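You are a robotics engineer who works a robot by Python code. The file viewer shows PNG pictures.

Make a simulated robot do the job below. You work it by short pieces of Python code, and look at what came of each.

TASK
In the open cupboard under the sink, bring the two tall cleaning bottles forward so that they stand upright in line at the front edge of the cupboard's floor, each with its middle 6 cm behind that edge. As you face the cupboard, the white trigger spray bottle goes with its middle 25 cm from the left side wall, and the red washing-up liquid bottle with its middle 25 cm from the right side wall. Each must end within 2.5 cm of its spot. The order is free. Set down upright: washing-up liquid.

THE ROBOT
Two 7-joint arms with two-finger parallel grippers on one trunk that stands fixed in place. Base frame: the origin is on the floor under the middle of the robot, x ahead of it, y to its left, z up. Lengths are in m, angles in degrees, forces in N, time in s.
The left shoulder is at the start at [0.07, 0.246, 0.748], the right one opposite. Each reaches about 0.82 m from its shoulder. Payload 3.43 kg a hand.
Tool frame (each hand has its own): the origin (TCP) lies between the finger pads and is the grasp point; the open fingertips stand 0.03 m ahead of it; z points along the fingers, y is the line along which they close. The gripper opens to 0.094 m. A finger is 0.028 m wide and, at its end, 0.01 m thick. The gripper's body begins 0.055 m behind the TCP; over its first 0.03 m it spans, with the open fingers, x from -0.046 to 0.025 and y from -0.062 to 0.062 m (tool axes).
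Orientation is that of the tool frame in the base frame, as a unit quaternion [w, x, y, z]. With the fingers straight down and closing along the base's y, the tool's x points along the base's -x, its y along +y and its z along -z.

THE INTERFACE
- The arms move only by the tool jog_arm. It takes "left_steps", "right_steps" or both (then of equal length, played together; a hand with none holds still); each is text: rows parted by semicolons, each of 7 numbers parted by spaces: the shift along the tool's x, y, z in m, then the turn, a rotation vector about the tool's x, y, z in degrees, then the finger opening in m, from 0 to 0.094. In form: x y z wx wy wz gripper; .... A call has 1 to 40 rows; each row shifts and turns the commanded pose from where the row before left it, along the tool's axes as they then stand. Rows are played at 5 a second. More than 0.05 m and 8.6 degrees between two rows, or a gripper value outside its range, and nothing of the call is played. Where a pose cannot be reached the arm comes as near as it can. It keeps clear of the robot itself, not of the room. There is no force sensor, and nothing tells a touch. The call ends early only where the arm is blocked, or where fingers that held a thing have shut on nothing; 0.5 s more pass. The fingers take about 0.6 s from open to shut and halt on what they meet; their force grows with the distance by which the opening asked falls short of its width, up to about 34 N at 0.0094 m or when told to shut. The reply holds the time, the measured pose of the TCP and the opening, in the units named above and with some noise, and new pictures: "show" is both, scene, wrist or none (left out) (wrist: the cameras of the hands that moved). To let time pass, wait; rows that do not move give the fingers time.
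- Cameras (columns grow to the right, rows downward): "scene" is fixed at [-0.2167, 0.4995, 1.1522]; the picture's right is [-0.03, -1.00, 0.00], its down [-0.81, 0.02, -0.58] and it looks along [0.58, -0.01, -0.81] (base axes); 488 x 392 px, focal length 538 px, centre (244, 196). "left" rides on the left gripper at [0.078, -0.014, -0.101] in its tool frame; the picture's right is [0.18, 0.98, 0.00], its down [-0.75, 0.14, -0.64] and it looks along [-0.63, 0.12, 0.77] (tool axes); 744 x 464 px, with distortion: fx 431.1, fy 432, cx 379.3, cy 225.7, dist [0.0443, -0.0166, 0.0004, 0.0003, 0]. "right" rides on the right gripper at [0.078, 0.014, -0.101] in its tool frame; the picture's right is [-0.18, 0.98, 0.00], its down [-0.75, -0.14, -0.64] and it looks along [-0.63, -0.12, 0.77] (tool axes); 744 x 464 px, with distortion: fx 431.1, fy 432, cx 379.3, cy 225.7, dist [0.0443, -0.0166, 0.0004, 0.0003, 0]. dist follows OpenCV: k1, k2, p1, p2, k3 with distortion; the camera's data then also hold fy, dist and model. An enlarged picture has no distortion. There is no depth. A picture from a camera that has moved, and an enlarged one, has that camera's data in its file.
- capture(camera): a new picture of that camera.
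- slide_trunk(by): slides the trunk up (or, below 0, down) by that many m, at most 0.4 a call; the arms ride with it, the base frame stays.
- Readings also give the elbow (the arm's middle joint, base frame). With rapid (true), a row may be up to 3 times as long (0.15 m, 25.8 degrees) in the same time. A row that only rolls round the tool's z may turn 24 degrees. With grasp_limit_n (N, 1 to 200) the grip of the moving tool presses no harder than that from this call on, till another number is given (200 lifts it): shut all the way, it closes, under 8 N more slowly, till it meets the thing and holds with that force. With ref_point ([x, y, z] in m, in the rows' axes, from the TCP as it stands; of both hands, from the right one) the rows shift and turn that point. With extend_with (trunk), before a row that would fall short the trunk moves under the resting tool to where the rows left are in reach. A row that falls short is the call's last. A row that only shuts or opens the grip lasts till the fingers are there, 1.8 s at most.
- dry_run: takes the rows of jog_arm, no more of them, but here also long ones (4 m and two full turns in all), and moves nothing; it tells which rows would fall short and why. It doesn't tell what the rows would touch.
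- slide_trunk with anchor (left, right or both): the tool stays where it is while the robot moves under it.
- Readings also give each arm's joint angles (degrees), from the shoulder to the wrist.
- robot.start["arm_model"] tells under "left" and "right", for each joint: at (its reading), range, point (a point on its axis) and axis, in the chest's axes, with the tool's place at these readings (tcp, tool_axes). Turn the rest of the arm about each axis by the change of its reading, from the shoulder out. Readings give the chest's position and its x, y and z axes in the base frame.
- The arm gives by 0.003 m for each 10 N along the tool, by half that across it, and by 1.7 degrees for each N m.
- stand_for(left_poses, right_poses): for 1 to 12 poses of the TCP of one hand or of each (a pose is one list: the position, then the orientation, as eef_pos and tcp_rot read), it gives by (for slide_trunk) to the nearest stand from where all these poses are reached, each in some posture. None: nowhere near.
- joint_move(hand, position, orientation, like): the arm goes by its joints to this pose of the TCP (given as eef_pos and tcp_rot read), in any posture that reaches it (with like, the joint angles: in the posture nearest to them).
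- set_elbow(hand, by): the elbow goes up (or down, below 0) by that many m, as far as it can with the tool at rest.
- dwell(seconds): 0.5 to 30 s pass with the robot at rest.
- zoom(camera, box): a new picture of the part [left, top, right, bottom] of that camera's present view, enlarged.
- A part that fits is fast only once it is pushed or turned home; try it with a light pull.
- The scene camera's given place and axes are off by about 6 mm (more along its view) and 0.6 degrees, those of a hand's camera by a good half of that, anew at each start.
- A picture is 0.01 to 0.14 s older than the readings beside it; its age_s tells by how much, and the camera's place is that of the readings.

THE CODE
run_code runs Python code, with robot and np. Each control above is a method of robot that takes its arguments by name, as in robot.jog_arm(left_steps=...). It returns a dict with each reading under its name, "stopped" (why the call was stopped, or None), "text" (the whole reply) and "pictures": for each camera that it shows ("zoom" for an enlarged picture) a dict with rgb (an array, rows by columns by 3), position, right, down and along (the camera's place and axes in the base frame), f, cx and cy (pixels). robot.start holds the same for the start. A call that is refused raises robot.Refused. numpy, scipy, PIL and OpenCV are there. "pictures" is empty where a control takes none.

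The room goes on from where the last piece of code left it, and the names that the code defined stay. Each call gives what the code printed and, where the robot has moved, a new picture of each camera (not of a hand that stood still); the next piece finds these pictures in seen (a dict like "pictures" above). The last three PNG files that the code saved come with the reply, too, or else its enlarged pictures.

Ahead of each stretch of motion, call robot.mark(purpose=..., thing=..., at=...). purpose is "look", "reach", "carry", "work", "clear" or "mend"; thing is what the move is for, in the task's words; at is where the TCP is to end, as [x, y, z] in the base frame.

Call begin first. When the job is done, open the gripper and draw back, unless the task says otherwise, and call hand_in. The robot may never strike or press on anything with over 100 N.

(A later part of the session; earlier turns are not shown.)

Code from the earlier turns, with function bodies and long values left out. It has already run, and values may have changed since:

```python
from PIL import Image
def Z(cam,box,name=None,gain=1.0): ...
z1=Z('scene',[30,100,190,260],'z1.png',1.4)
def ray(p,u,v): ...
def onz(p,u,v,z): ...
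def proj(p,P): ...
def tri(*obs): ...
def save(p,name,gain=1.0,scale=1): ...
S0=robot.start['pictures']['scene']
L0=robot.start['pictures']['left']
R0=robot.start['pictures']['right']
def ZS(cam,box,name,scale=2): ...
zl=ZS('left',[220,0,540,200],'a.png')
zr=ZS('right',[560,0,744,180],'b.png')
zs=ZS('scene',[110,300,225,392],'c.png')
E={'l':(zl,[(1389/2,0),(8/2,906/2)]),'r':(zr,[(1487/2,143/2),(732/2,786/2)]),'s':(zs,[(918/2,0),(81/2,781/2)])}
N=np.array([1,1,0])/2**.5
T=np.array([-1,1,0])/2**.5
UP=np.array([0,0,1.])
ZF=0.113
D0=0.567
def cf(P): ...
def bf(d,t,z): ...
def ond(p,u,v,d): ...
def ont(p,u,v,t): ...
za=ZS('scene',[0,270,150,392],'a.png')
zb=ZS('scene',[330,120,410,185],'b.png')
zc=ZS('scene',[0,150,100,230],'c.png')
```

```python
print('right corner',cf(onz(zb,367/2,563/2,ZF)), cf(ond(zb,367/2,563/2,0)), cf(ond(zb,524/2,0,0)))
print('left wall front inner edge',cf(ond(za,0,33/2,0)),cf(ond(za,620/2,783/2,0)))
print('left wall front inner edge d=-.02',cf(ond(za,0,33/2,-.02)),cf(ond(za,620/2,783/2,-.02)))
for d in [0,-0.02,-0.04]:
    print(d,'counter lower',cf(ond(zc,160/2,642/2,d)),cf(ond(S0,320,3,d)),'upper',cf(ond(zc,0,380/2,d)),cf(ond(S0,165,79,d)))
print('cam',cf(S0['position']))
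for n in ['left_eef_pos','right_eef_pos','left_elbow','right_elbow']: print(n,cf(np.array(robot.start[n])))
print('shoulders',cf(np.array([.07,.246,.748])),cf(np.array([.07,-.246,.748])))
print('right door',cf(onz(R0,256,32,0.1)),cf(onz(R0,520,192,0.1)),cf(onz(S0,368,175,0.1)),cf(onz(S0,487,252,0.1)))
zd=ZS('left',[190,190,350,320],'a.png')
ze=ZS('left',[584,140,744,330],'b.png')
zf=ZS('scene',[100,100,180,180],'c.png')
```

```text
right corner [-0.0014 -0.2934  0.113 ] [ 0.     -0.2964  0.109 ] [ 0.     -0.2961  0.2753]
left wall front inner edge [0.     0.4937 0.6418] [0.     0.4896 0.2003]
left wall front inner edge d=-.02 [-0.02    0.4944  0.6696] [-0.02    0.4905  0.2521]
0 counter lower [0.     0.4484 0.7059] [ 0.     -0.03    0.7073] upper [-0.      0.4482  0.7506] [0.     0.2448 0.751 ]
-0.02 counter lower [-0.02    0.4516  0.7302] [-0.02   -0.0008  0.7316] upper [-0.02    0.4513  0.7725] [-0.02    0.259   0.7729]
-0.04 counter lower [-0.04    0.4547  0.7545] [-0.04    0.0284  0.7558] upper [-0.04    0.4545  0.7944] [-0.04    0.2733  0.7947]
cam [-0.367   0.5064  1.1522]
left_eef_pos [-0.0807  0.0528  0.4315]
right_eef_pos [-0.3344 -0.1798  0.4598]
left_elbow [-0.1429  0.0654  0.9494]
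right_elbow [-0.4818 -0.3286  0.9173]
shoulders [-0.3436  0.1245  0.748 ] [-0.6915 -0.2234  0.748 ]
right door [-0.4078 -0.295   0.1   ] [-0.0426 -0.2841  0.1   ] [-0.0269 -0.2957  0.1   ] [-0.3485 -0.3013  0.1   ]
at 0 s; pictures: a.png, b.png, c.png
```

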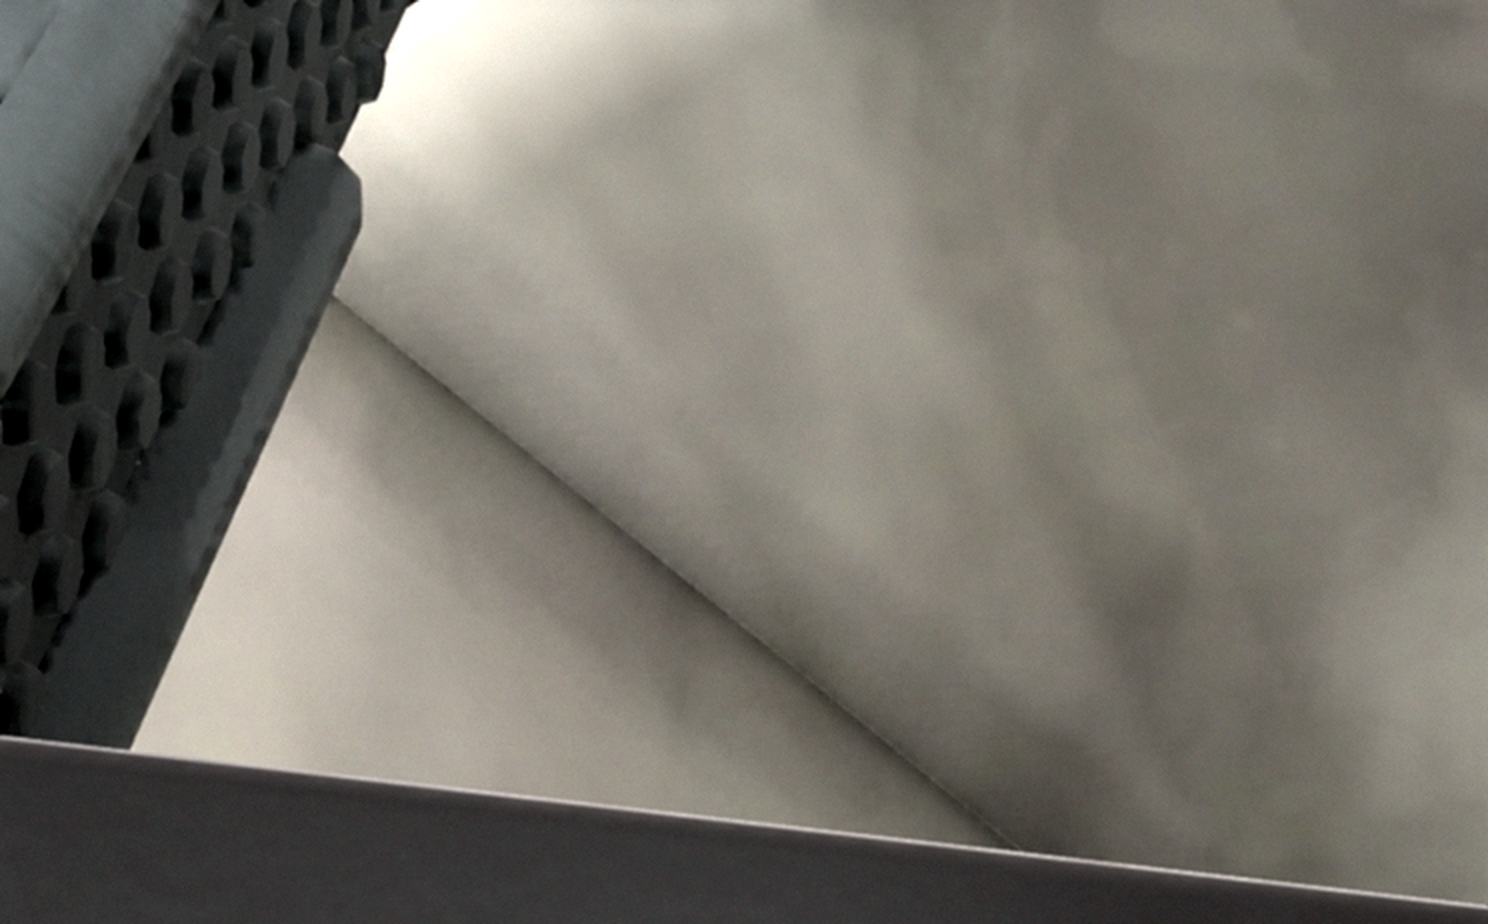

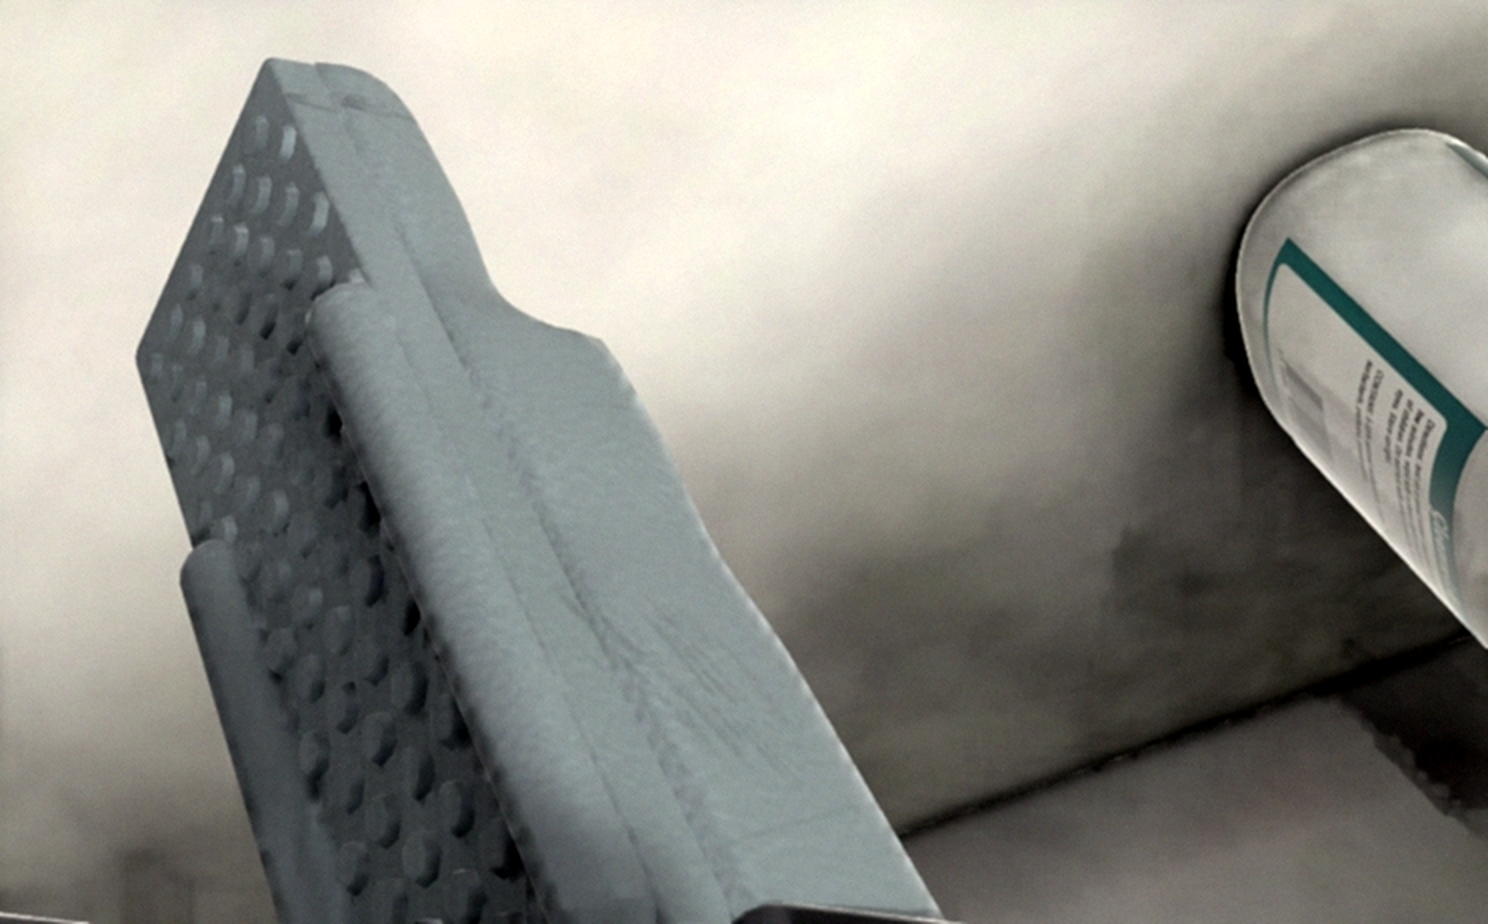

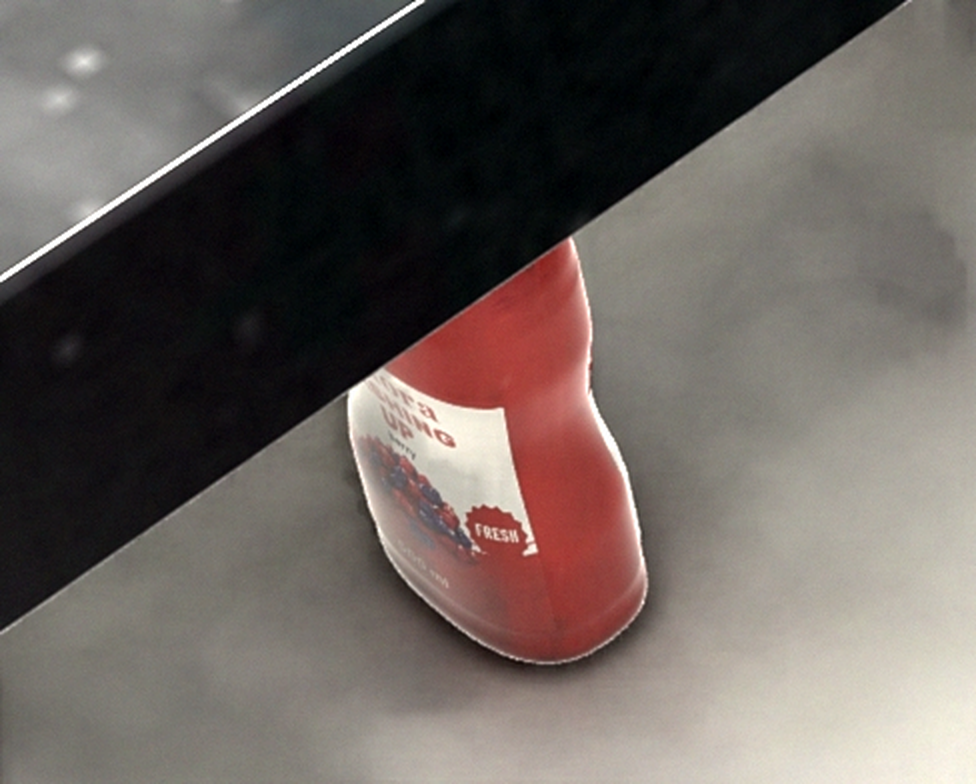

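```python
from scipy.spatial.transform import Rotation as Rot, Slerp
from scipy.optimize import least_squares
AM=robot.start['arm_model']
def fk(side,q,h):
    m=AM[side]; R=np.eye(3); t=np.zeros(3); pts=[]
    for i in range(7):
        p=np.array(m['point'][i]); a=np.array(m['axis'][i]); a=a/np.linalg.norm(a)
        pts.append(R@p+t)
        Ri=Rot.from_rotvec(a*np.radians(q[i]-m['at'][i])).as_matrix()
        t=t+R@(p-Ri@p); R=R@Ri
    c=np.array([0,0,h])
    return R@np.array(m['tcp'])+t+c, R@np.array(m['tool_axes']).T, np.array(pts)+c
def q2R(q): return Rot.from_quat([q[1],q[2],q[3],q[0]]).as_matrix()
def R2q(R):
    x,y,z,w=Rot.from_matrix(R).as_quat(); return [float(w),float(x),float(y),float(z)]
def ori(yaw,pitch,camup=True):
    y,p=np.radians(yaw),np.radians(pitch)
    z=np.array([np.cos(y)*np.cos(p),np.sin(y)*np.cos(p),-np.sin(p)])
    x=np.array([np.cos(y)*np.sin(p),np.sin(y)*np.sin(p),np.cos(p)])*(1 if camup else -1)
    return np.column_stack([x,np.cross(z,x),z])
def ik(side,P,R,h,q0,w=1e-4):
    rg=np.array(AM[side]['range']); q0=np.clip(q0,rg[:,0]+1.01,rg[:,1]-1.01)
    def f(q):
        p,r,_=fk(side,q,h)
        return np.r_[p-P,0.3*Rot.from_matrix(r@R.T).as_rotvec(),w*np.radians(q-q0)*10]
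    s=least_squares(f,q0,bounds=(rg[:,0]+1,rg[:,1]-1),x_scale=50)
    return s.x,np.linalg.norm(s.fun[:6])
print('right wall',cf(onz(zd,335/2,296/2,ZF)),cf(onz(zd,1020/2,848/2,ZF)))
for z in [0.2,0.25,0.3,0.35]:
    print('base',onz(S0,443,284,z),onz(S0,385,355,z),onz(S0,487,284,z))
for up in [True,False]:
  for pitch in [0,15,30]:
    poses=[list(map(float,bf(*c)))+R2q(ori(45,pitch,up)) for c in [(0.34,0.275,0.22),(0.41,0.055,0.22),(0.06,0.24,0.22),(0.06,-0.037,0.22)]]
    print(up,pitch,robot.stand_for(left_poses=poses)['text'])
```

```text
right wall [ 0.0322 -0.2824  0.113 ] [ 0.2206 -0.2808  0.113 ]
base [0.2434 0.1005 0.2   ] [0.1066 0.2382 0.2   ] [0.2413 0.0149 0.2   ]
base [0.2193 0.1215 0.25  ] [0.0896 0.252  0.25  ] [0.2172 0.0404 0.25  ]
base [0.1951 0.1424 0.3   ] [0.0726 0.2657 0.3   ] [0.1932 0.0658 0.3   ]
base [0.1709 0.1634 0.35  ] [0.0557 0.2794 0.35  ] [0.1691 0.0913 0.35  ]
True 0 by: None
True 15 by: None
True 30 by: None
False 0 by: None
False 15 by: None
False 30 by: None
at 0 s; pictures: scene
```

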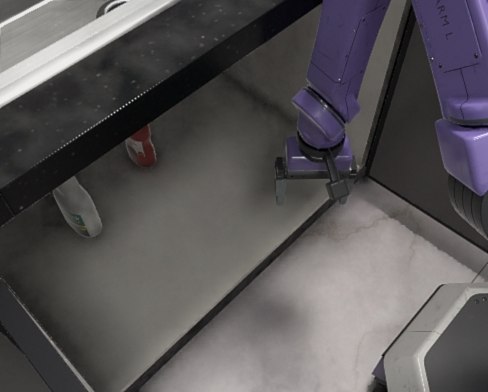

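```python
m=AM['left'];P=np.array(m['point'])
print(np.linalg.norm(P[3]-P[1]),np.linalg.norm(P[5]-P[3]),np.linalg.norm(np.array(m['tcp'])-P[5]))
for c in [(0.33,0.275,0.22),(0.40,0.055,0.22),(0.40,0.055,0.26),(0.06,0.24,0.22),(0.06,-0.037,0.22)]:
  for up in [True,False]:
    out=[]
    for pitch in [0,10,20,30,40]:
        out.append(robot.stand_for(left_poses=[list(map(float,bf(*c)))+R2q(ori(45,pitch,up))])['text'])
    print(c,up,out)
```

```text
0.2910847642869685 0.3358327113311031 0.19000000000000003
(0.33, 0.275, 0.22) True ['by: -0.3', 'by: -0.3', 'by: -0.3', 'by: -0.3', 'by: -0.3']
(0.33, 0.275, 0.22) False ['by: -0.3', 'by: -0.3', 'by: -0.3', 'by: -0.3', 'by: -0.3']
(0.4, 0.055, 0.22) True ['by: None', 'by: -0.3', 'by: -0.3', 'by: None', 'by: None']
(0.4, 0.055, 0.22) False ['by: None', 'by: -0.3', 'by: -0.3', 'by: None', 'by: None']
(0.4, 0.055, 0.26) True ['by: -0.3', 'by: -0.3', 'by: -0.3', 'by: -0.3', 'by: None']
(0.4, 0.055, 0.26) False ['by: -0.3', 'by: -0.3', 'by: -0.3', 'by: -0.3', 'by: None']
(0.06, 0.24, 0.22) True ['by: -0.1', 'by: -0.1', 'by: -0.1', 'by: -0.1', 'by: 0.0']
(0.06, 0.24, 0.22) False ['by: -0.1', 'by: -0.1', 'by: -0.1', 'by: -0.1', 'by: 0.0']
(0.06, -0.037, 0.22) True ['by: -0.1', 'by: -0.1', 'by: -0.1', 'by: -0.1', 'by: -0.1']
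(0.06, -0.037, 0.22) False ['by: -0.1', 'by: -0.1', 'by: -0.1', 'by: -0.1', 'by: -0.1']
at 0 s; pictures: scene
```

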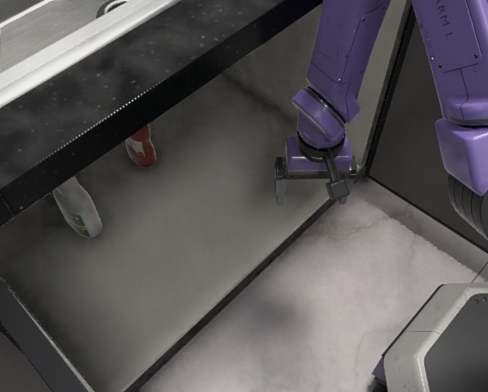

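```python
def rows_for(p0,R0_,way,step=0.04,ang=7.5):
    # way: list of (pos,R,grip[,n]); straight segments
    rows=[];poses=[];p,R=np.array(p0),R0_
    for w in way:
        P1,R1,g=w[:3]; rv=Rot.from_matrix(R.T@R1).as_rotvec()
        n=w[3] if len(w)>3 else max(1,int(np.ceil(max(np.linalg.norm(P1-p)/step,np.degrees(np.linalg.norm(rv))/ang))))
        for i in range(1,n+1):
            poses.append((p+(P1-p)*i/n,R@Rot.from_rotvec(rv*i/n).as_matrix(),g))
        p,R=np.array(P1),R1
    return poses
def txt(p0,R0_,poses):
    p,R=np.array(p0),R0_;out=[]
    for P1,R1,g in poses:
        s=R.T@(P1-p);w=np.degrees(Rot.from_matrix(R.T@R1).as_rotvec())
        out.append(' '.join('%.5f'%v for v in [*s,*w,g]));p,R=P1,R1
    return '; '.join(out)
st=robot.start
def pose(side,r=None):
    r=r or st
    return np.array(r[side+'_eef_pos']),q2R(r[side+'_tcp_rot'])
pr,Rr=pose('right');pl,Rl=pose('left')
d=robot.dry_run(right_steps=txt(pr,Rr,rows_for(pr,Rr,[(np.array([0.29,0.03,0.82]),Rr,0.094),(np.array([0.3,-0.42,0.82]),Rr,0.094)])))
print(d)
print('door end',onz(R0,256,32,0.1),onz(R0,247,24,0.1), 'hinge top seen',cf(ond(S0,413,0,-0.02)))
for z in [0.6,0.65,0.7]: print('drain',cf(onz(S0,120,12,z)))
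```

```text
{'stopped': None, 'text': 'right hand would fall short: row 18, 19, 20, 21, 22 (row 18: joint 1, 7 at its end (1 is at the shoulder); short by 0.034 m and 0.0 degrees; the last pose is in reach with the trunk moved by 0.05 m; with extend_with the robot looks for a place from which the rows are in reach)', 'right hand would fall short': 'row 18, 19, 20, 21, 22 (row 18: joint 1, 7 at its end (1 is at the shoulder); short by 0.034 m and 0.0 degrees; the last pose is in reach with the trunk moved by 0.05 m; with extend_with the robot looks for a place from which the rows are in reach)', 'pictures': {}}
door end [ 0.3211 -0.096   0.1   ] [ 0.3125 -0.102   0.1   ] hinge top seen [-0.02   -0.2773  0.5985]
drain [0.3146 0.0898 0.6   ]
drain [0.2529 0.1275 0.65  ]
drain [0.1912 0.1652 0.7   ]
at 0 s; pictures: scene
```

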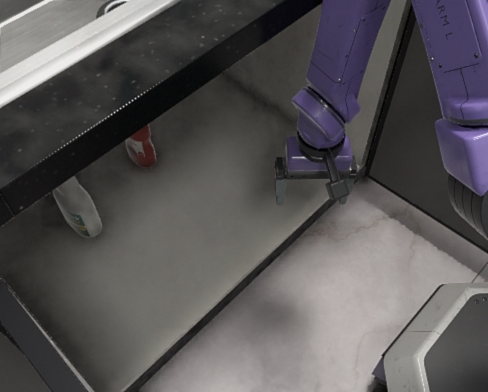

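```python
BOX={ # cupboard frame lo, hi
 'rdoor':([-0.425,-0.345,0.09],[0,-0.285,0.735]),
 'ldoor':([-0.425,0.475,0.09],[0,0.55,0.735]),
 'counter':([-0.035,-1.5,0.72],[0.6,1.5,0.80]),
 'rwall':([-0.02,-1.5,0.0],[0.6,-0.283,0.73]),
 'lwall':([-0.02,0.485,0.0],[0.6,1.5,0.73]),
 'floor':([0,-1,0],[0.6,1,ZF]),
 'back':([0.505,-1,0],[0.6,1,0.8]),
 'sink':([0.05,-0.2,0.58],[0.45,0.4,0.8]),
 'ground':([-3,-3,-1],[3,3,0])}
def spheres(side,q,h):
    p,R,J=fk(side,q,h);S=[]
    def seg(a,b,r,n,name):
        for s in np.linspace(0,1,n):S.append((a+(b-a)*s,r,name))
    seg(J[1],J[3],0.06,8,'upper');seg(J[3],J[4],0.055,4,'elb');seg(J[4],J[5],0.05,9,'fore');seg(J[5],J[6],0.052,3,'wrist')
    for y in(-0.035,0,0.035):
        for z in (-0.11,-0.08):S.append((p+R@[-0.01,y,z],0.04,'body'))
    for y in(-0.052,0.052):
        for z in(-0.03,0.018):S.append((p+R@[0,y,z],0.016,'finger'))
    S.append((p+R@[0.085,-0.014 if side=='left' else 0.014,-0.108],0.032,'cam'))
    return S
def clear(side,q,h,full=False):
    S=spheres(side,q,h);C=np.array([cf(s[0]) for s in S]);r=np.array([s[1] for s in S]);best=(9,)
    for k,(lo,hi) in BOX.items():
        dd=np.linalg.norm(np.maximum(0,np.maximum(np.array(lo)-C,C-np.array(hi))),axis=1)-r
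        i=dd.argmin()
        if dd[i]<best[0]:best=(round(float(dd[i]),3),k,S[i][2])
    return best
qr=np.array(st['right_joint angles']);ql=np.array(st['left_joint angles'])
print(clear('right',qr,0.748),clear('left',ql,0.748))
rng=np.random.default_rng(0)
for P_ in [(0.29,0.06,0.55),(0.29,0.06,0.6),(0.29,0.08,0.6),(0.29,0.08,0.65),(0.27,0.06,0.6),(0.29,0.1,0.7)]:
    res=[]
    for k in range(12):
        q,e=ik('right',np.array(P_),Rr,0.748,qr+rng.normal(0,20,7)+[25,0,0,0,0,0,0])
        if e<1e-3:
            c=min(clear('right',q,h) for h in np.linspace(0.42,0.748,8))
            c2=min(clear('right',qr+(q-qr)*s,0.748) for s in np.linspace(0.1,1,6))
            res.append((c,c2,q.round(0),fk('right',q,0.748)[2][3]))
    res.sort(key=lambda x:-x[0][0])
    print(P_)
    for r in res[:3]:print('   ',*r)
```

```text
(0.001, 'rdoor', 'fore') (0.006, 'counter', 'fore')
(0.29, 0.06, 0.55)
    (-0.0, 'rdoor', 'elb') (0.008, 'rdoor', 'fore') [ 152.  -13.   55.  117.  142.   45. -117.] [ 0.2169 -0.1589  0.9836]
    (-0.001, 'rdoor', 'elb') (0.008, 'rdoor', 'fore') [ 151.  -13.   55.  117.  142.   45. -117.] [ 0.2177 -0.1596  0.9833]
    (-0.011, 'rdoor', 'elb') (0.007, 'rdoor', 'fore') [ 149.  -11.   56.  117.  136.   47. -113.] [ 0.2291 -0.1679  0.9787]
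(0.29, 0.06, 0.6)
    (0.003, 'rdoor', 'elb') (0.008, 'rdoor', 'fore') [ 155.   -7.   58.  117.  141.   55. -121.] [ 0.2054 -0.1884  0.9991]
    (-0.005, 'rdoor', 'elb') (0.007, 'rdoor', 'fore') [ 152.   -5.   59.  117.  136.   56. -118.] [ 0.2166 -0.1958  0.9943]
    (-0.007, 'rdoor', 'elb') (0.007, 'rdoor', 'fore') [ 152.   -5.   59.  117.  135.   57. -117.] [ 0.2192 -0.1975  0.9931]
(0.29, 0.08, 0.6)
    (-0.025, 'rdoor', 'elb') (0.008, 'rdoor', 'fore') [ 145.   -5.   63.  113.  126.   61. -112.] [ 0.2438 -0.1955  0.9759]
    (-0.027, 'rdoor', 'elb') (0.008, 'rdoor', 'fore') [ 144.   -4.   64.  113.  125.   62. -112.] [ 0.2471 -0.1974  0.9737]
    (-0.03, 'rdoor', 'elb') (0.008, 'rdoor', 'fore') [ 143.   -4.   64.  113.  123.   63. -111.] [ 0.2514 -0.2     0.9708]
(0.29, 0.08, 0.65)
    (0.032, 'rdoor', 'elb') (0.01, 'rdoor', 'fore') [ 163.   -8.   59.  111.  150.   63. -131.] [ 0.1684 -0.18    1.0138]
    (0.011, 'rdoor', 'elb') (0.009, 'rdoor', 'fore') [ 157.   -5.   62.  111.  140.   65. -125.] [ 0.1951 -0.1958  1.0059]
    (0.002, 'rdoor', 'elb') (0.009, 'rdoor', 'fore') [ 154.   -3.   64.  111.  135.   67. -122.] [ 0.2082 -0.2031  1.0005]
(0.27, 0.06, 0.6)
    (0.016, 'rdoor', 'elb') (0.009, 'rdoor', 'fore') [ 157.   -7.   60.  119.  142.   54. -118.] [ 0.1958 -0.1877  1.0038]
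    (0.009, 'rdoor', 'elb') (0.009, 'rdoor', 'fore') [ 154.   -5.   61.  119.  138.   55. -116.] [ 0.2061 -0.1939  0.9999]
    (0.007, 'rdoor', 'elb') (0.008, 'rdoor', 'fore') [ 154.   -5.   61.  119.  137.   55. -115.] [ 0.2088 -0.1955  0.9987]
(0.29, 0.1, 0.7)
    (0.021, 'rdoor', 'elb') (0.011, 'rdoor', 'fore') [ 159.   -5.   65.  103.  140.   76. -129.] [ 0.1836 -0.1943  1.0109]
    (0.019, 'rdoor', 'elb') (0.011, 'rdoor', 'fore') [ 159.   -5.   65.  103.  139.   76. -129.] [ 0.1856 -0.1953  1.0102]
    (0.012, 'rdoor', 'elb') (0.01, 'rdoor', 'fore') [ 157.   -4.   66.  103.  136.   77. -127.] [ 0.1952 -0.2     1.0066]
at 0 s; pictures: none, as the robot has not moved
```

```python
from scipy.optimize import minimize
def cl_desc(side,q): return min(clear(side,q,h) for h in np.linspace(0.42,0.748,6))
for q in [[168,-8,60,112,155,60,-135],[168,0,60,112,150,60,-130],[168,0,65,112,130,50,-110],[168,5,65,115,109,41,-92],[168,-5,60,115,109,41,-92],[165,-11,55,112,109,41,-92],[168,-11,55,112,109,41,-92]]:
    q=np.array(q,float);p,R,J=fk('right',q,0.748)
    print(q,cl_desc('right',q),[clear('right',qr+(q-qr)*s,0.748)[0] for s in np.linspace(0,1,7)],'tcp',p,'z',R[:,2],'x',R[:,0],'elbow',J[3],'wrist',J[5])
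    print('   ',robot.stand_for(right_poses=[list(map(float,p))+R2q(R)])['text'])
```

```text
[ 168.   -8.   60.  112.  155.   60. -135.] (0.056, 'rdoor', 'fore') [0.001, 0.019, 0.029, 0.035, 0.045, 0.059, 0.078] tcp [0.2804 0.0922 0.6665] z [ 0.0436  0.0576 -0.9974] x [-0.9964 -0.0704 -0.0476] elbow [ 0.1432 -0.1808  1.022 ] wrist [0.2721 0.0812 0.856 ]
    by: 0.0
[ 168.    0.   60.  112.  150.   60. -130.] (0.036, 'rdoor', 'fore') [0.001, 0.017, 0.021, 0.023, 0.03, 0.043, 0.072] tcp [0.302  0.0883 0.7129] z [ 0.1088  0.1625 -0.9807] x [-0.994   0.0085 -0.1089] elbow [ 0.1445 -0.2208  1.0282] wrist [0.2813 0.0574 0.8992]
    by: 0.0
[ 168.    0.   65.  112.  130.   50. -110.] (0.054, 'rdoor', 'fore') [0.001, 0.02, 0.028, 0.033, 0.041, 0.058, 0.08] tcp [0.3301 0.1205 0.7375] z [ 0.3967  0.2577 -0.8811] x [-0.9137  0.0189 -0.4058] elbow [ 0.1423 -0.2196  1.0287] wrist [0.2547 0.0715 0.9049]
    by: 0.0
[168.   5.  65. 115. 109.  41. -92.] (0.045, 'rdoor', 'fore') [0.001, 0.018, 0.023, 0.023, 0.029, 0.045, 0.059] tcp [0.3653 0.1261 0.7807] z [ 0.5828  0.4    -0.7073] x [-0.7914  0.0821 -0.6057] elbow [ 0.1426 -0.245   1.0299] wrist [0.2545 0.0501 0.915 ]
    by: 0.0
[168.  -5.  60. 115. 109.  41. -92.] (0.031, 'rdoor', 'finger') [0.001, 0.018, 0.021, 0.02, 0.022, 0.025, 0.031] tcp [0.3833 0.1107 0.7116] z [ 0.5984  0.2313 -0.7671] x [-0.7893  0.0057 -0.614 ] elbow [ 0.1439 -0.1957  1.025 ] wrist [0.2695 0.0667 0.8573]
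    by: 0.0
[165. -11.  55. 112. 109.  41. -92.] (0.001, 'rdoor', 'finger') [0.001, 0.016, 0.016, 0.012, 0.005, 0.001, 0.001] tcp [0.4129 0.0972 0.6751] z [ 0.6008  0.1308 -0.7886] x [-0.7963  0.0105 -0.6049] elbow [ 0.1586 -0.1674  1.0138] wrist [0.2987 0.0723 0.8249]
    by: 0.0
[168. -11.  55. 112. 109.  41. -92.] (-0.002, 'rdoor', 'finger') [0.001, 0.017, 0.014, 0.009, 0.001, -0.003, -0.002] tcp [0.4163 0.0972 0.6931] z [ 0.6412  0.1308 -0.7561] x [-0.7635  0.0105 -0.6457] elbow [ 0.1446 -0.1674  1.018 ] wrist [0.2944 0.0723 0.8368]
    by: 0.0
at 0 s; pictures: scene
```

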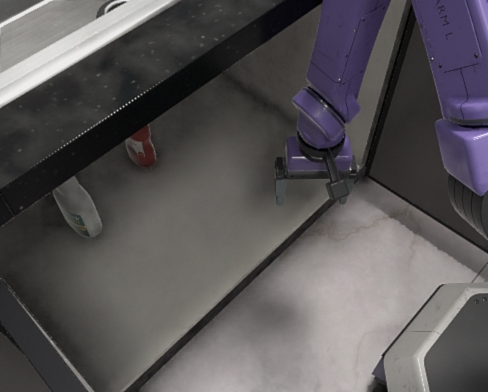

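```python
def sols(side,P_,R_,h,n=25):
    rg=np.array(AM[side]['range']);res=[]
    for k in range(n):
        q0=np.r_[rng.uniform(60,160),rng.uniform(0,80),rng.uniform(-70,70),rng.uniform(30,130),rng.uniform(-150,150),rng.uniform(-100,100),rng.uniform(-150,150)]
        q,e=ik(side,P_,R_,h,q0,w=1e-5)
        if e<1e-3:res.append(q)
    return sorted(res,key=lambda q:(q[5]>0,q[2]))
for c in [(0.33,0.275,0.22),(0.06,0.24,0.22)]:
    print(c)
    for q in sols('left',bf(*c),ori(45,15,True),0.44,20):
        print('  ',q.round(0),cf(fk('left',q,0.44)[2][3]),clear('left',q,0.44))
```

```text
(0.33, 0.275, 0.22)
   [  78.   22.  -70.   72. -163.  -58.   94.] [-0.0715  0.043   0.3764] (0.078, 'floor', 'body')
   [  78.   22.  -70.   72. -163.  -58.   94.] [-0.0711  0.0432  0.3775] (0.078, 'floor', 'body')
   [133.  60. -32.  72. 163. -43.  22.] [-0.0803  0.2262  0.512 ] (0.078, 'sink', 'elb')
   [138.  64. -30.  72. 161. -41.  15.] [-0.088   0.2464  0.508 ] (0.078, 'floor', 'body')
   [ 157.  121.   32.   72. -163.  -20. -123.] [-0.183   0.3279  0.3071] (0.078, 'floor', 'body')
   [ 157.  121.   32.   72. -163.  -20. -123.] [-0.183   0.3278  0.307 ] (0.078, 'floor', 'body')
   [ 157.  121.   32.   72. -163.  -20. -123.] [-0.1831  0.3277  0.3067] (0.078, 'floor', 'body')
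   [ 157.  121.   32.   72. -163.  -20. -123.] [-0.1831  0.3275  0.3064] (0.078, 'floor', 'body')
   [ 158.  122.   32.   72. -161.  -20. -126.] [-0.1839  0.3253  0.3022] (0.078, 'floor', 'body')
   [110.  99.  44.  72. 162. -23. -49.] [-0.1506  0.3408  0.4112] (0.074, 'ldoor', 'upper')
   [  85.   25.  -64.   72.  -18.   58. -125.] [-0.0641  0.051   0.4044] (0.078, 'floor', 'body')
   [  86.   25.  -63.   72.  -19.   58. -126.] [-0.0631  0.0529  0.409 ] (0.078, 'floor', 'body')
   [  89.   27.  -60.   72.  -21.   58. -130.] [-0.0604  0.0593  0.4225] (0.078, 'floor', 'body')
   [  97.   32.  -54.   72.  -25.   57. -139.] [-0.0561  0.0802  0.4531] (0.078, 'floor', 'body')
   [ 114.   43.  -42.   72.  -33.   52. -158.] [-0.0589  0.1418  0.4991] (0.075, 'sink', 'elb')
   [143.  67. -30.  72. -41.  39. 170.] [-0.0942  0.2612  0.503 ] (0.078, 'floor', 'body')
   [145. 112.  30.  72.  -9.  19.  78.] [-0.1729  0.342   0.3484] (0.073, 'ldoor', 'upper')
   [137. 107.  30.  72. -17.  20.  94.] [-0.1659  0.3447  0.3708] (0.07, 'ldoor', 'upper')
   [162. 125.  34.  72.  14.  21.  32.] [-0.1865  0.3153  0.286 ] (0.078, 'floor', 'body')
   [122. 102.  36.  72. -26.  22. 111.] [-0.156   0.3433  0.3981] (0.072, 'ldoor', 'upper')
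(0.06, 0.24, 0.22)
   [  81.   -5.  -57.  134. -131. -105.  107.] [-0.1418 -0.0764  0.3802] (0.08, 'floor', 'body')
   [ 132.   33.  -53.  134. -163. -105.   53.] [-0.0887  0.1195  0.5807] (0.079, 'sink', 'upper')
   [ 132.   33.  -53.  134. -163. -105.   53.] [-0.0886  0.119   0.5805] (0.079, 'sink', 'upper')
   [ 65. 133.  65. 134. 158. -60. -30.] [-0.2975  0.4048  0.5045] (0.01, 'ldoor', 'upper')
   [ 38. 127.  80. 134. 163. -71. -12.] [-0.2383  0.3697  0.5569] (0.045, 'ldoor', 'upper')
   [ 38. -22. -81. 134.  10.  82. -93.] [-0.2831 -0.0507  0.2157] (0.08, 'floor', 'body')
   [  46.  -20.  -76.  134.    6.   87. -101.] [-0.2569 -0.0667  0.2386] (0.08, 'floor', 'body')
   [169.  49. -69. 134. -56.  90. 147.] [-0.1454  0.2616  0.6036] (0.08, 'floor', 'body')
   [169.  49. -69. 134. -56.  90. 147.] [-0.1453  0.2615  0.6036] (0.08, 'floor', 'body')
   [160.  47. -64. 134. -55.  94. 150.] [-0.1302  0.2345  0.6049] (0.08, 'floor', 'body')
   [128.  30. -52. 134. -48. 106. 169.] [-0.0855  0.1022  0.5731] (0.076, 'sink', 'upper')
   [126.  29. -51. 134. -47. 107. 171.] [-0.0842  0.0928  0.5685] (0.075, 'sink', 'upper')
   [ 107.   14.  -51.  134.  -37.  110. -170.] [-0.0876  0.0004  0.5018] (0.08, 'floor', 'body')
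   [ 93. 146.  53. 134. -44.  44.  96.] [-0.3746  0.4126  0.4105] (0.002, 'ldoor', 'upper')
   [ 93. 146.  53. 134. -44.  44.  96.] [-0.3745  0.4126  0.4105] (0.002, 'ldoor', 'upper')
   [ 91. 145.  54. 134. -45.  45.  98.] [-0.3691  0.4138  0.4184] (0.001, 'ldoor', 'upper')
   [ 64. 133.  66. 134. -54.  60. 118.] [-0.2949  0.4038  0.5071] (0.011, 'ldoor', 'upper')
at 0 s; pictures: none, as the robot has not moved
```

```python
def wrist_for(side,q4,Rw,w0):
    s=least_squares(lambda w:Rot.from_matrix(fk(side,np.r_[q4,w],0.748)[1]@Rw.T).as_rotvec(),w0)
    return np.r_[q4,s.x],np.linalg.norm(s.fun)
for q4 in [[166,-8,62,112],[166,-6,64,112],[165,-8,64,114],[166,-3,66,112]]:
  for yaw,pit in [(65,72)]:
    q,e=wrist_for('right',q4,ori(yaw,pit,False),[140,45,-70])
    p,R,J=fk('right',q,0.748)
    print(q.round(1),round(e,4),cl_desc('right',q),[clear('right',qr+(q-qr)*s,0.748)[0] for s in np.linspace(0,1,7)],'tcp',p,cf(p),'wrist',cf(J[5]),'J5',J[4])
print()
for c,pit in [((0.06,0.06,0.55),22),((0.07,0.06,0.55),20),((0.06,0.07,0.54),20)]:
  for q0 in [[150,22,-30,138,-30,95,0],[158,30,-45,138,-50,95,0]]:
    q,e=ik('left',bf(*c),ori(45,pit,False),0.748,np.array(q0,float))
    p,R,J=fk('left',q,0.748)
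    print(c,q.round(1),round(e,4),[clear('left',ql+(q-ql)*s,0.748) for s in np.linspace(0,1,5)],[clear('left',q,h) for h in np.linspace(0.7,0.48,5)],cf(J[3]),cf(J[4]))
```

```text
[ 166.    -8.    62.   112.   156.7   42.9 -186.9] 0.0 (0.052, 'rdoor', 'elb') [0.001, 0.02, 0.035, 0.044, 0.057, 0.075, 0.102] tcp [0.2899 0.1403 0.67  ] [-0.2628 -0.1058  0.67  ] wrist [-0.318  -0.1259  0.8507] J5 [ 0.1958 -0.0855  0.9816]
[ 166.    -6.    64.   112.   153.7   45.5 -184.8] 0.0 (0.054, 'rdoor', 'elb') [0.001, 0.021, 0.036, 0.045, 0.06, 0.081, 0.109] tcp [0.282  0.1405 0.6833] [-0.2682 -0.1     0.6833] wrist [-0.3234 -0.1202  0.864 ] J5 [ 0.1928 -0.0924  0.9878]
[ 165.    -8.    64.   114.   153.4   40.7 -181.5] 0.0 (0.054, 'rdoor', 'elb') [0.001, 0.021, 0.04, 0.051, 0.065, 0.084, 0.111] tcp [0.2767 0.1411 0.6588] [-0.2716 -0.0959  0.6588] wrist [-0.3268 -0.1161  0.8395] J5 [ 0.1944 -0.0843  0.9767]
[ 166.    -3.    66.   112.   150.4   49.3 -183.6] 0.0 (0.056, 'rdoor', 'fore') [0.001, 0.021, 0.036, 0.045, 0.06, 0.082, 0.116] tcp [0.2753 0.137  0.7024] [-0.2755 -0.0978  0.7024] wrist [-0.3306 -0.118   0.8831] J5 [ 0.1904 -0.1043  0.9962]

(0.06, 0.06, 0.55) [143.4  14.3 -23.7 140.9  -6.   78.8 -19. ] 0.0 [(0.006, 'counter', 'fore'), (0.013, 'counter', 'fore'), (0.02, 'counter', 'fore'), (0.022, 'sink', 'body'), (0.01, 'sink', 'finger')] [(0.032, 'sink', 'body'), (0.032, 'counter', 'elb'), (0.036, 'counter', 'elb'), (0.053, 'counter', 'elb'), (0.062, 'counter', 'upper')] [-0.1523  0.0513  0.9549] [-0.1215  0.0479  0.8482]
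(0.06, 0.06, 0.55) [146.5  21.  -23.3 140.9  -7.7  81.  -26.6] 0.0 [(0.006, 'counter', 'fore'), (0.013, 'counter', 'fore'), (0.019, 'counter', 'fore'), (0.021, 'sink', 'body'), (0.01, 'sink', 'finger')] [(0.024, 'counter', 'elb'), (0.024, 'counter', 'elb'), (0.03, 'counter', 'elb'), (0.044, 'counter', 'elb'), (0.052, 'counter', 'upper')] [-0.1424  0.0858  0.955 ] [-0.1145  0.0726  0.8483]
(0.07, 0.06, 0.55) [141.7  14.8 -23.8 138.9  -7.   80.9 -19.4] 0.0 [(0.006, 'counter', 'fore'), (0.012, 'counter', 'fore'), (0.017, 'counter', 'fore'), (0.015, 'sink', 'body'), (0.005, 'sink', 'finger')] [(0.025, 'counter', 'elb'), (0.025, 'counter', 'elb'), (0.033, 'counter', 'elb'), (0.048, 'counter', 'elb'), (0.058, 'counter', 'upper')] [-0.1464  0.0488  0.9485] [-0.1151  0.0463  0.8419]
(0.07, 0.06, 0.55) [144.8  21.6 -23.2 138.9  -9.1  83.2 -27. ] 0.0 [(0.006, 'counter', 'fore'), (0.011, 'counter', 'fore'), (0.015, 'counter', 'fore'), (0.014, 'sink', 'body'), (0.005, 'sink', 'finger')] [(0.018, 'counter', 'elb'), (0.018, 'counter', 'elb'), (0.026, 'counter', 'elb'), (0.039, 'counter', 'elb'), (0.049, 'counter', 'upper')] [-0.1366  0.0841  0.9488] [-0.108   0.0716  0.8421]
(0.06, 0.07, 0.54) [139.3  15.6 -24.4 140.1 -10.   84.9 -18.8] 0.0 [(0.006, 'counter', 'fore'), (0.013, 'counter', 'fore'), (0.019, 'counter', 'fore'), (0.025, 'sink', 'body'), (0.019, 'sink', 'finger')] [(0.023, 'counter', 'elb'), (0.023, 'counter', 'elb'), (0.032, 'counter', 'elb'), (0.044, 'counter', 'upper'), (0.054, 'counter', 'upper')] [-0.1385  0.0464  0.9394] [-0.1128  0.0482  0.8313]
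(0.06, 0.07, 0.54) [142.7  22.9 -24.  140.1 -12.5  87.1 -26.9] 0.0 [(0.006, 'counter', 'fore'), (0.012, 'counter', 'fore'), (0.017, 'counter', 'fore'), (0.021, 'counter', 'fore'), (0.019, 'sink', 'finger')] [(0.016, 'counter', 'elb'), (0.016, 'counter', 'elb'), (0.024, 'counter', 'elb'), (0.034, 'counter', 'upper'), (0.045, 'counter', 'upper')] [-0.1286  0.0847  0.9403] [-0.1057  0.0757  0.832 ]
at 0 s; pictures: none, as the robot has not moved
```

```python
def camof(side,p,R):
    s=-1 if side=='left' else 1
    c=dict(L0 if side=='left' else R0);p0,R0_=pose(side,robot.start)
    for k in('right','down','along'):c[k]=R@R0_.T@c[k]
    c['position']=p+R@R0_.T@(c['position']-p0);return c
for w in [[155,50,-165],[150,42,-165],[145,40,-160],[140,40,-160],[140,45,-160],[150,35,-165]]:
    q=np.r_[[166,-7,63,114],w];p,R,J=fk('right',q,0.49);c=camof('right',p,R)
    print(w,cl_desc('right',q),cf(p),R[:,2],[proj(c,bf(*x)).round(0) for x in [(0.06,-0.037,ZF),(0.06,0.24,ZF),(0.4,0.055,ZF),(0.4,0.055,0.3),(0.34,0.275,ZF),(0.3,0.49,ZF)]])
```

```text
[155, 50, -165] (0.054, 'rdoor', 'elb') [-0.2934 -0.1087  0.4029] [ 0.0702  0.1782 -0.9815] [array([467., 211.]), array([687., 157.]), array([530., 316.]), array([571., 420.]), array([660., 272.]), array([808., 228.])]
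[150, 42, -165] (0.054, 'rdoor', 'elb') [-0.2672 -0.1122  0.4093] [ 0.1804  0.2627 -0.9478] [array([440., 154.]), array([660., 123.]), array([483., 263.]), array([508., 360.]), array([609., 233.]), array([748., 204.])]
[145, 40, -160] (0.054, 'rdoor', 'elb') [-0.2574 -0.1182  0.4125] [ 0.2397  0.2769 -0.9305] [array([453., 127.]), array([685.,  96.]), array([493., 239.]), array([515., 336.]), array([624., 211.]), array([770., 183.])]
[140, 40, -160] (0.054, 'rdoor', 'elb') [-0.2522 -0.1258  0.4146] [ 0.287   0.2677 -0.9198] [array([462., 117.]), array([696., 106.]), array([489., 234.]), array([503., 331.]), array([621., 215.]), array([767., 200.])]
[140, 45, -160] (0.054, 'rdoor', 'elb') [-0.2643 -0.1322  0.4101] [ 0.2659  0.199  -0.9432] [array([485., 147.]), array([725., 131.]), array([516., 262.]), array([533., 362.]), array([653., 242.]), array([810., 225.])]
[150, 35, -165] (0.054, 'rdoor', 'elb') [-0.2498 -0.1052  0.4166] [ 0.2193  0.3533 -0.9095] [array([412., 109.]), array([631.,  84.]), array([451., 222.]), array([471., 316.]), array([573., 194.]), array([703., 169.])]
at 0 s; pictures: none, as the robot has not moved
```

```python
def show(r):
    global st
    st=r
    print('stopped',r['stopped']);print(r['text'])
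    h=r['chest position'][2]
    for s in('left','right'):
        print(s,'cf',cf(np.array(r[s+'_eef_pos'])),'elbow',cf(np.array(r[s+'_elbow'])),clear(s,np.array(r[s+'_joint angles']),h))
qR=np.array([166,-7,63,114,149,38,-165.]);p,R,J=fk('right',qR,0.7479)
print([clear('right',qr+(qR-qr)*s,0.748) for s in np.linspace(0,1,7)])
robot.mark(purpose='clear',thing='right arm away from the cupboard door, so the trunk can sink',at=[float(v) for v in p])
r=robot.joint_move(hand='right',position=[float(v) for v in p],orientation=R2q(R),like=[float(v) for v in qR])
show(r)
print(cl_desc('right',np.array(r['right_joint angles'])))
```

```text
[(0.001, 'rdoor', 'fore'), (0.02, 'rdoor', 'fore'), (0.037, 'rdoor', 'body'), (0.045, 'rdoor', 'body'), (0.057, 'rdoor', 'body'), (0.074, 'rdoor', 'body'), (0.097, 'rdoor', 'body')]
stopped None
time: 1.8
left_eef_pos: [0.3065, 0.3813, 0.4312]
left_tcp_rot: [0.0, 0.0, 1.0, 0.0]
left_grip_width: 0.094
left_joint angles: [143.9, 17.6, -23.8, 134.3, 9.8, -7.0, -35.6]
left_elbow: [0.2536, 0.3461, 0.9494]
right_eef_pos: [0.2983, 0.1432, 0.6726]
right_tcp_rot: [0.166, -0.432, 0.881, 0.095]
right_grip_width: 0.094
right_joint angles: [158.4, -3.4, 66.7, 113.7, 133.0, 42.6, -155.5]
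right_elbow: [0.1881, -0.2003, 1.0115]
trunk travel left (down, up): [-0.328, 0.512]
chest position: [0.0003, 0.0009, 0.7471]
chest axes: [[1.0, 0.0, -0.0002], [0.0, 1.0, -0.0002], [0.0002, 0.0002, 1.0]]
left cf [-0.0807  0.0529  0.4312] elbow [-0.1429  0.0654  0.9494] (0.006, 'counter', 'fore')
right cf [-0.2548 -0.1097  0.6726] elbow [-0.5756 -0.2746  1.0115] (0.097, 'rdoor', 'body')
(0.028, 'rdoor', 'elb')
at 2 s; pictures: scene, right
```

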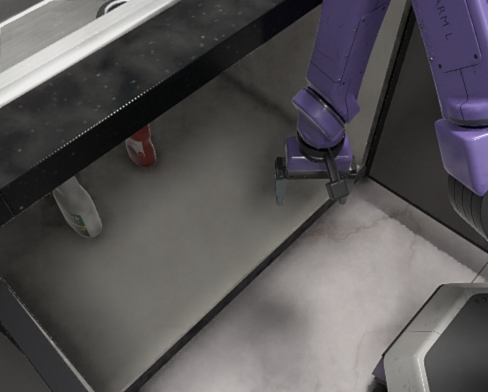

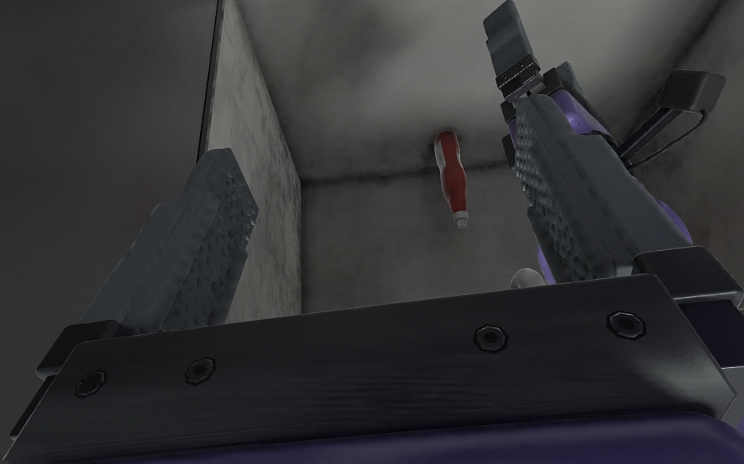

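```python
R1=seen['right']
qr1=np.array(st['right_joint angles'])
print([clear('right',qr1,h) for h in [0.6,0.55,0.52,0.49,0.46,0.42]])
zg=ZS('right',[380,110,580,300],'a.png')
zh=ZS('right',[560,0,744,170],'b.png')
save(R1,'c.png',1.7,2)
```

```text
[(0.055, 'rdoor', 'fore'), (0.035, 'rdoor', 'fore'), (0.029, 'rdoor', 'elb'), (0.028, 'rdoor', 'elb'), (0.028, 'rdoor', 'elb'), (0.028, 'rdoor', 'elb')]
at 2 s; pictures: a.png, b.png, c.png
```

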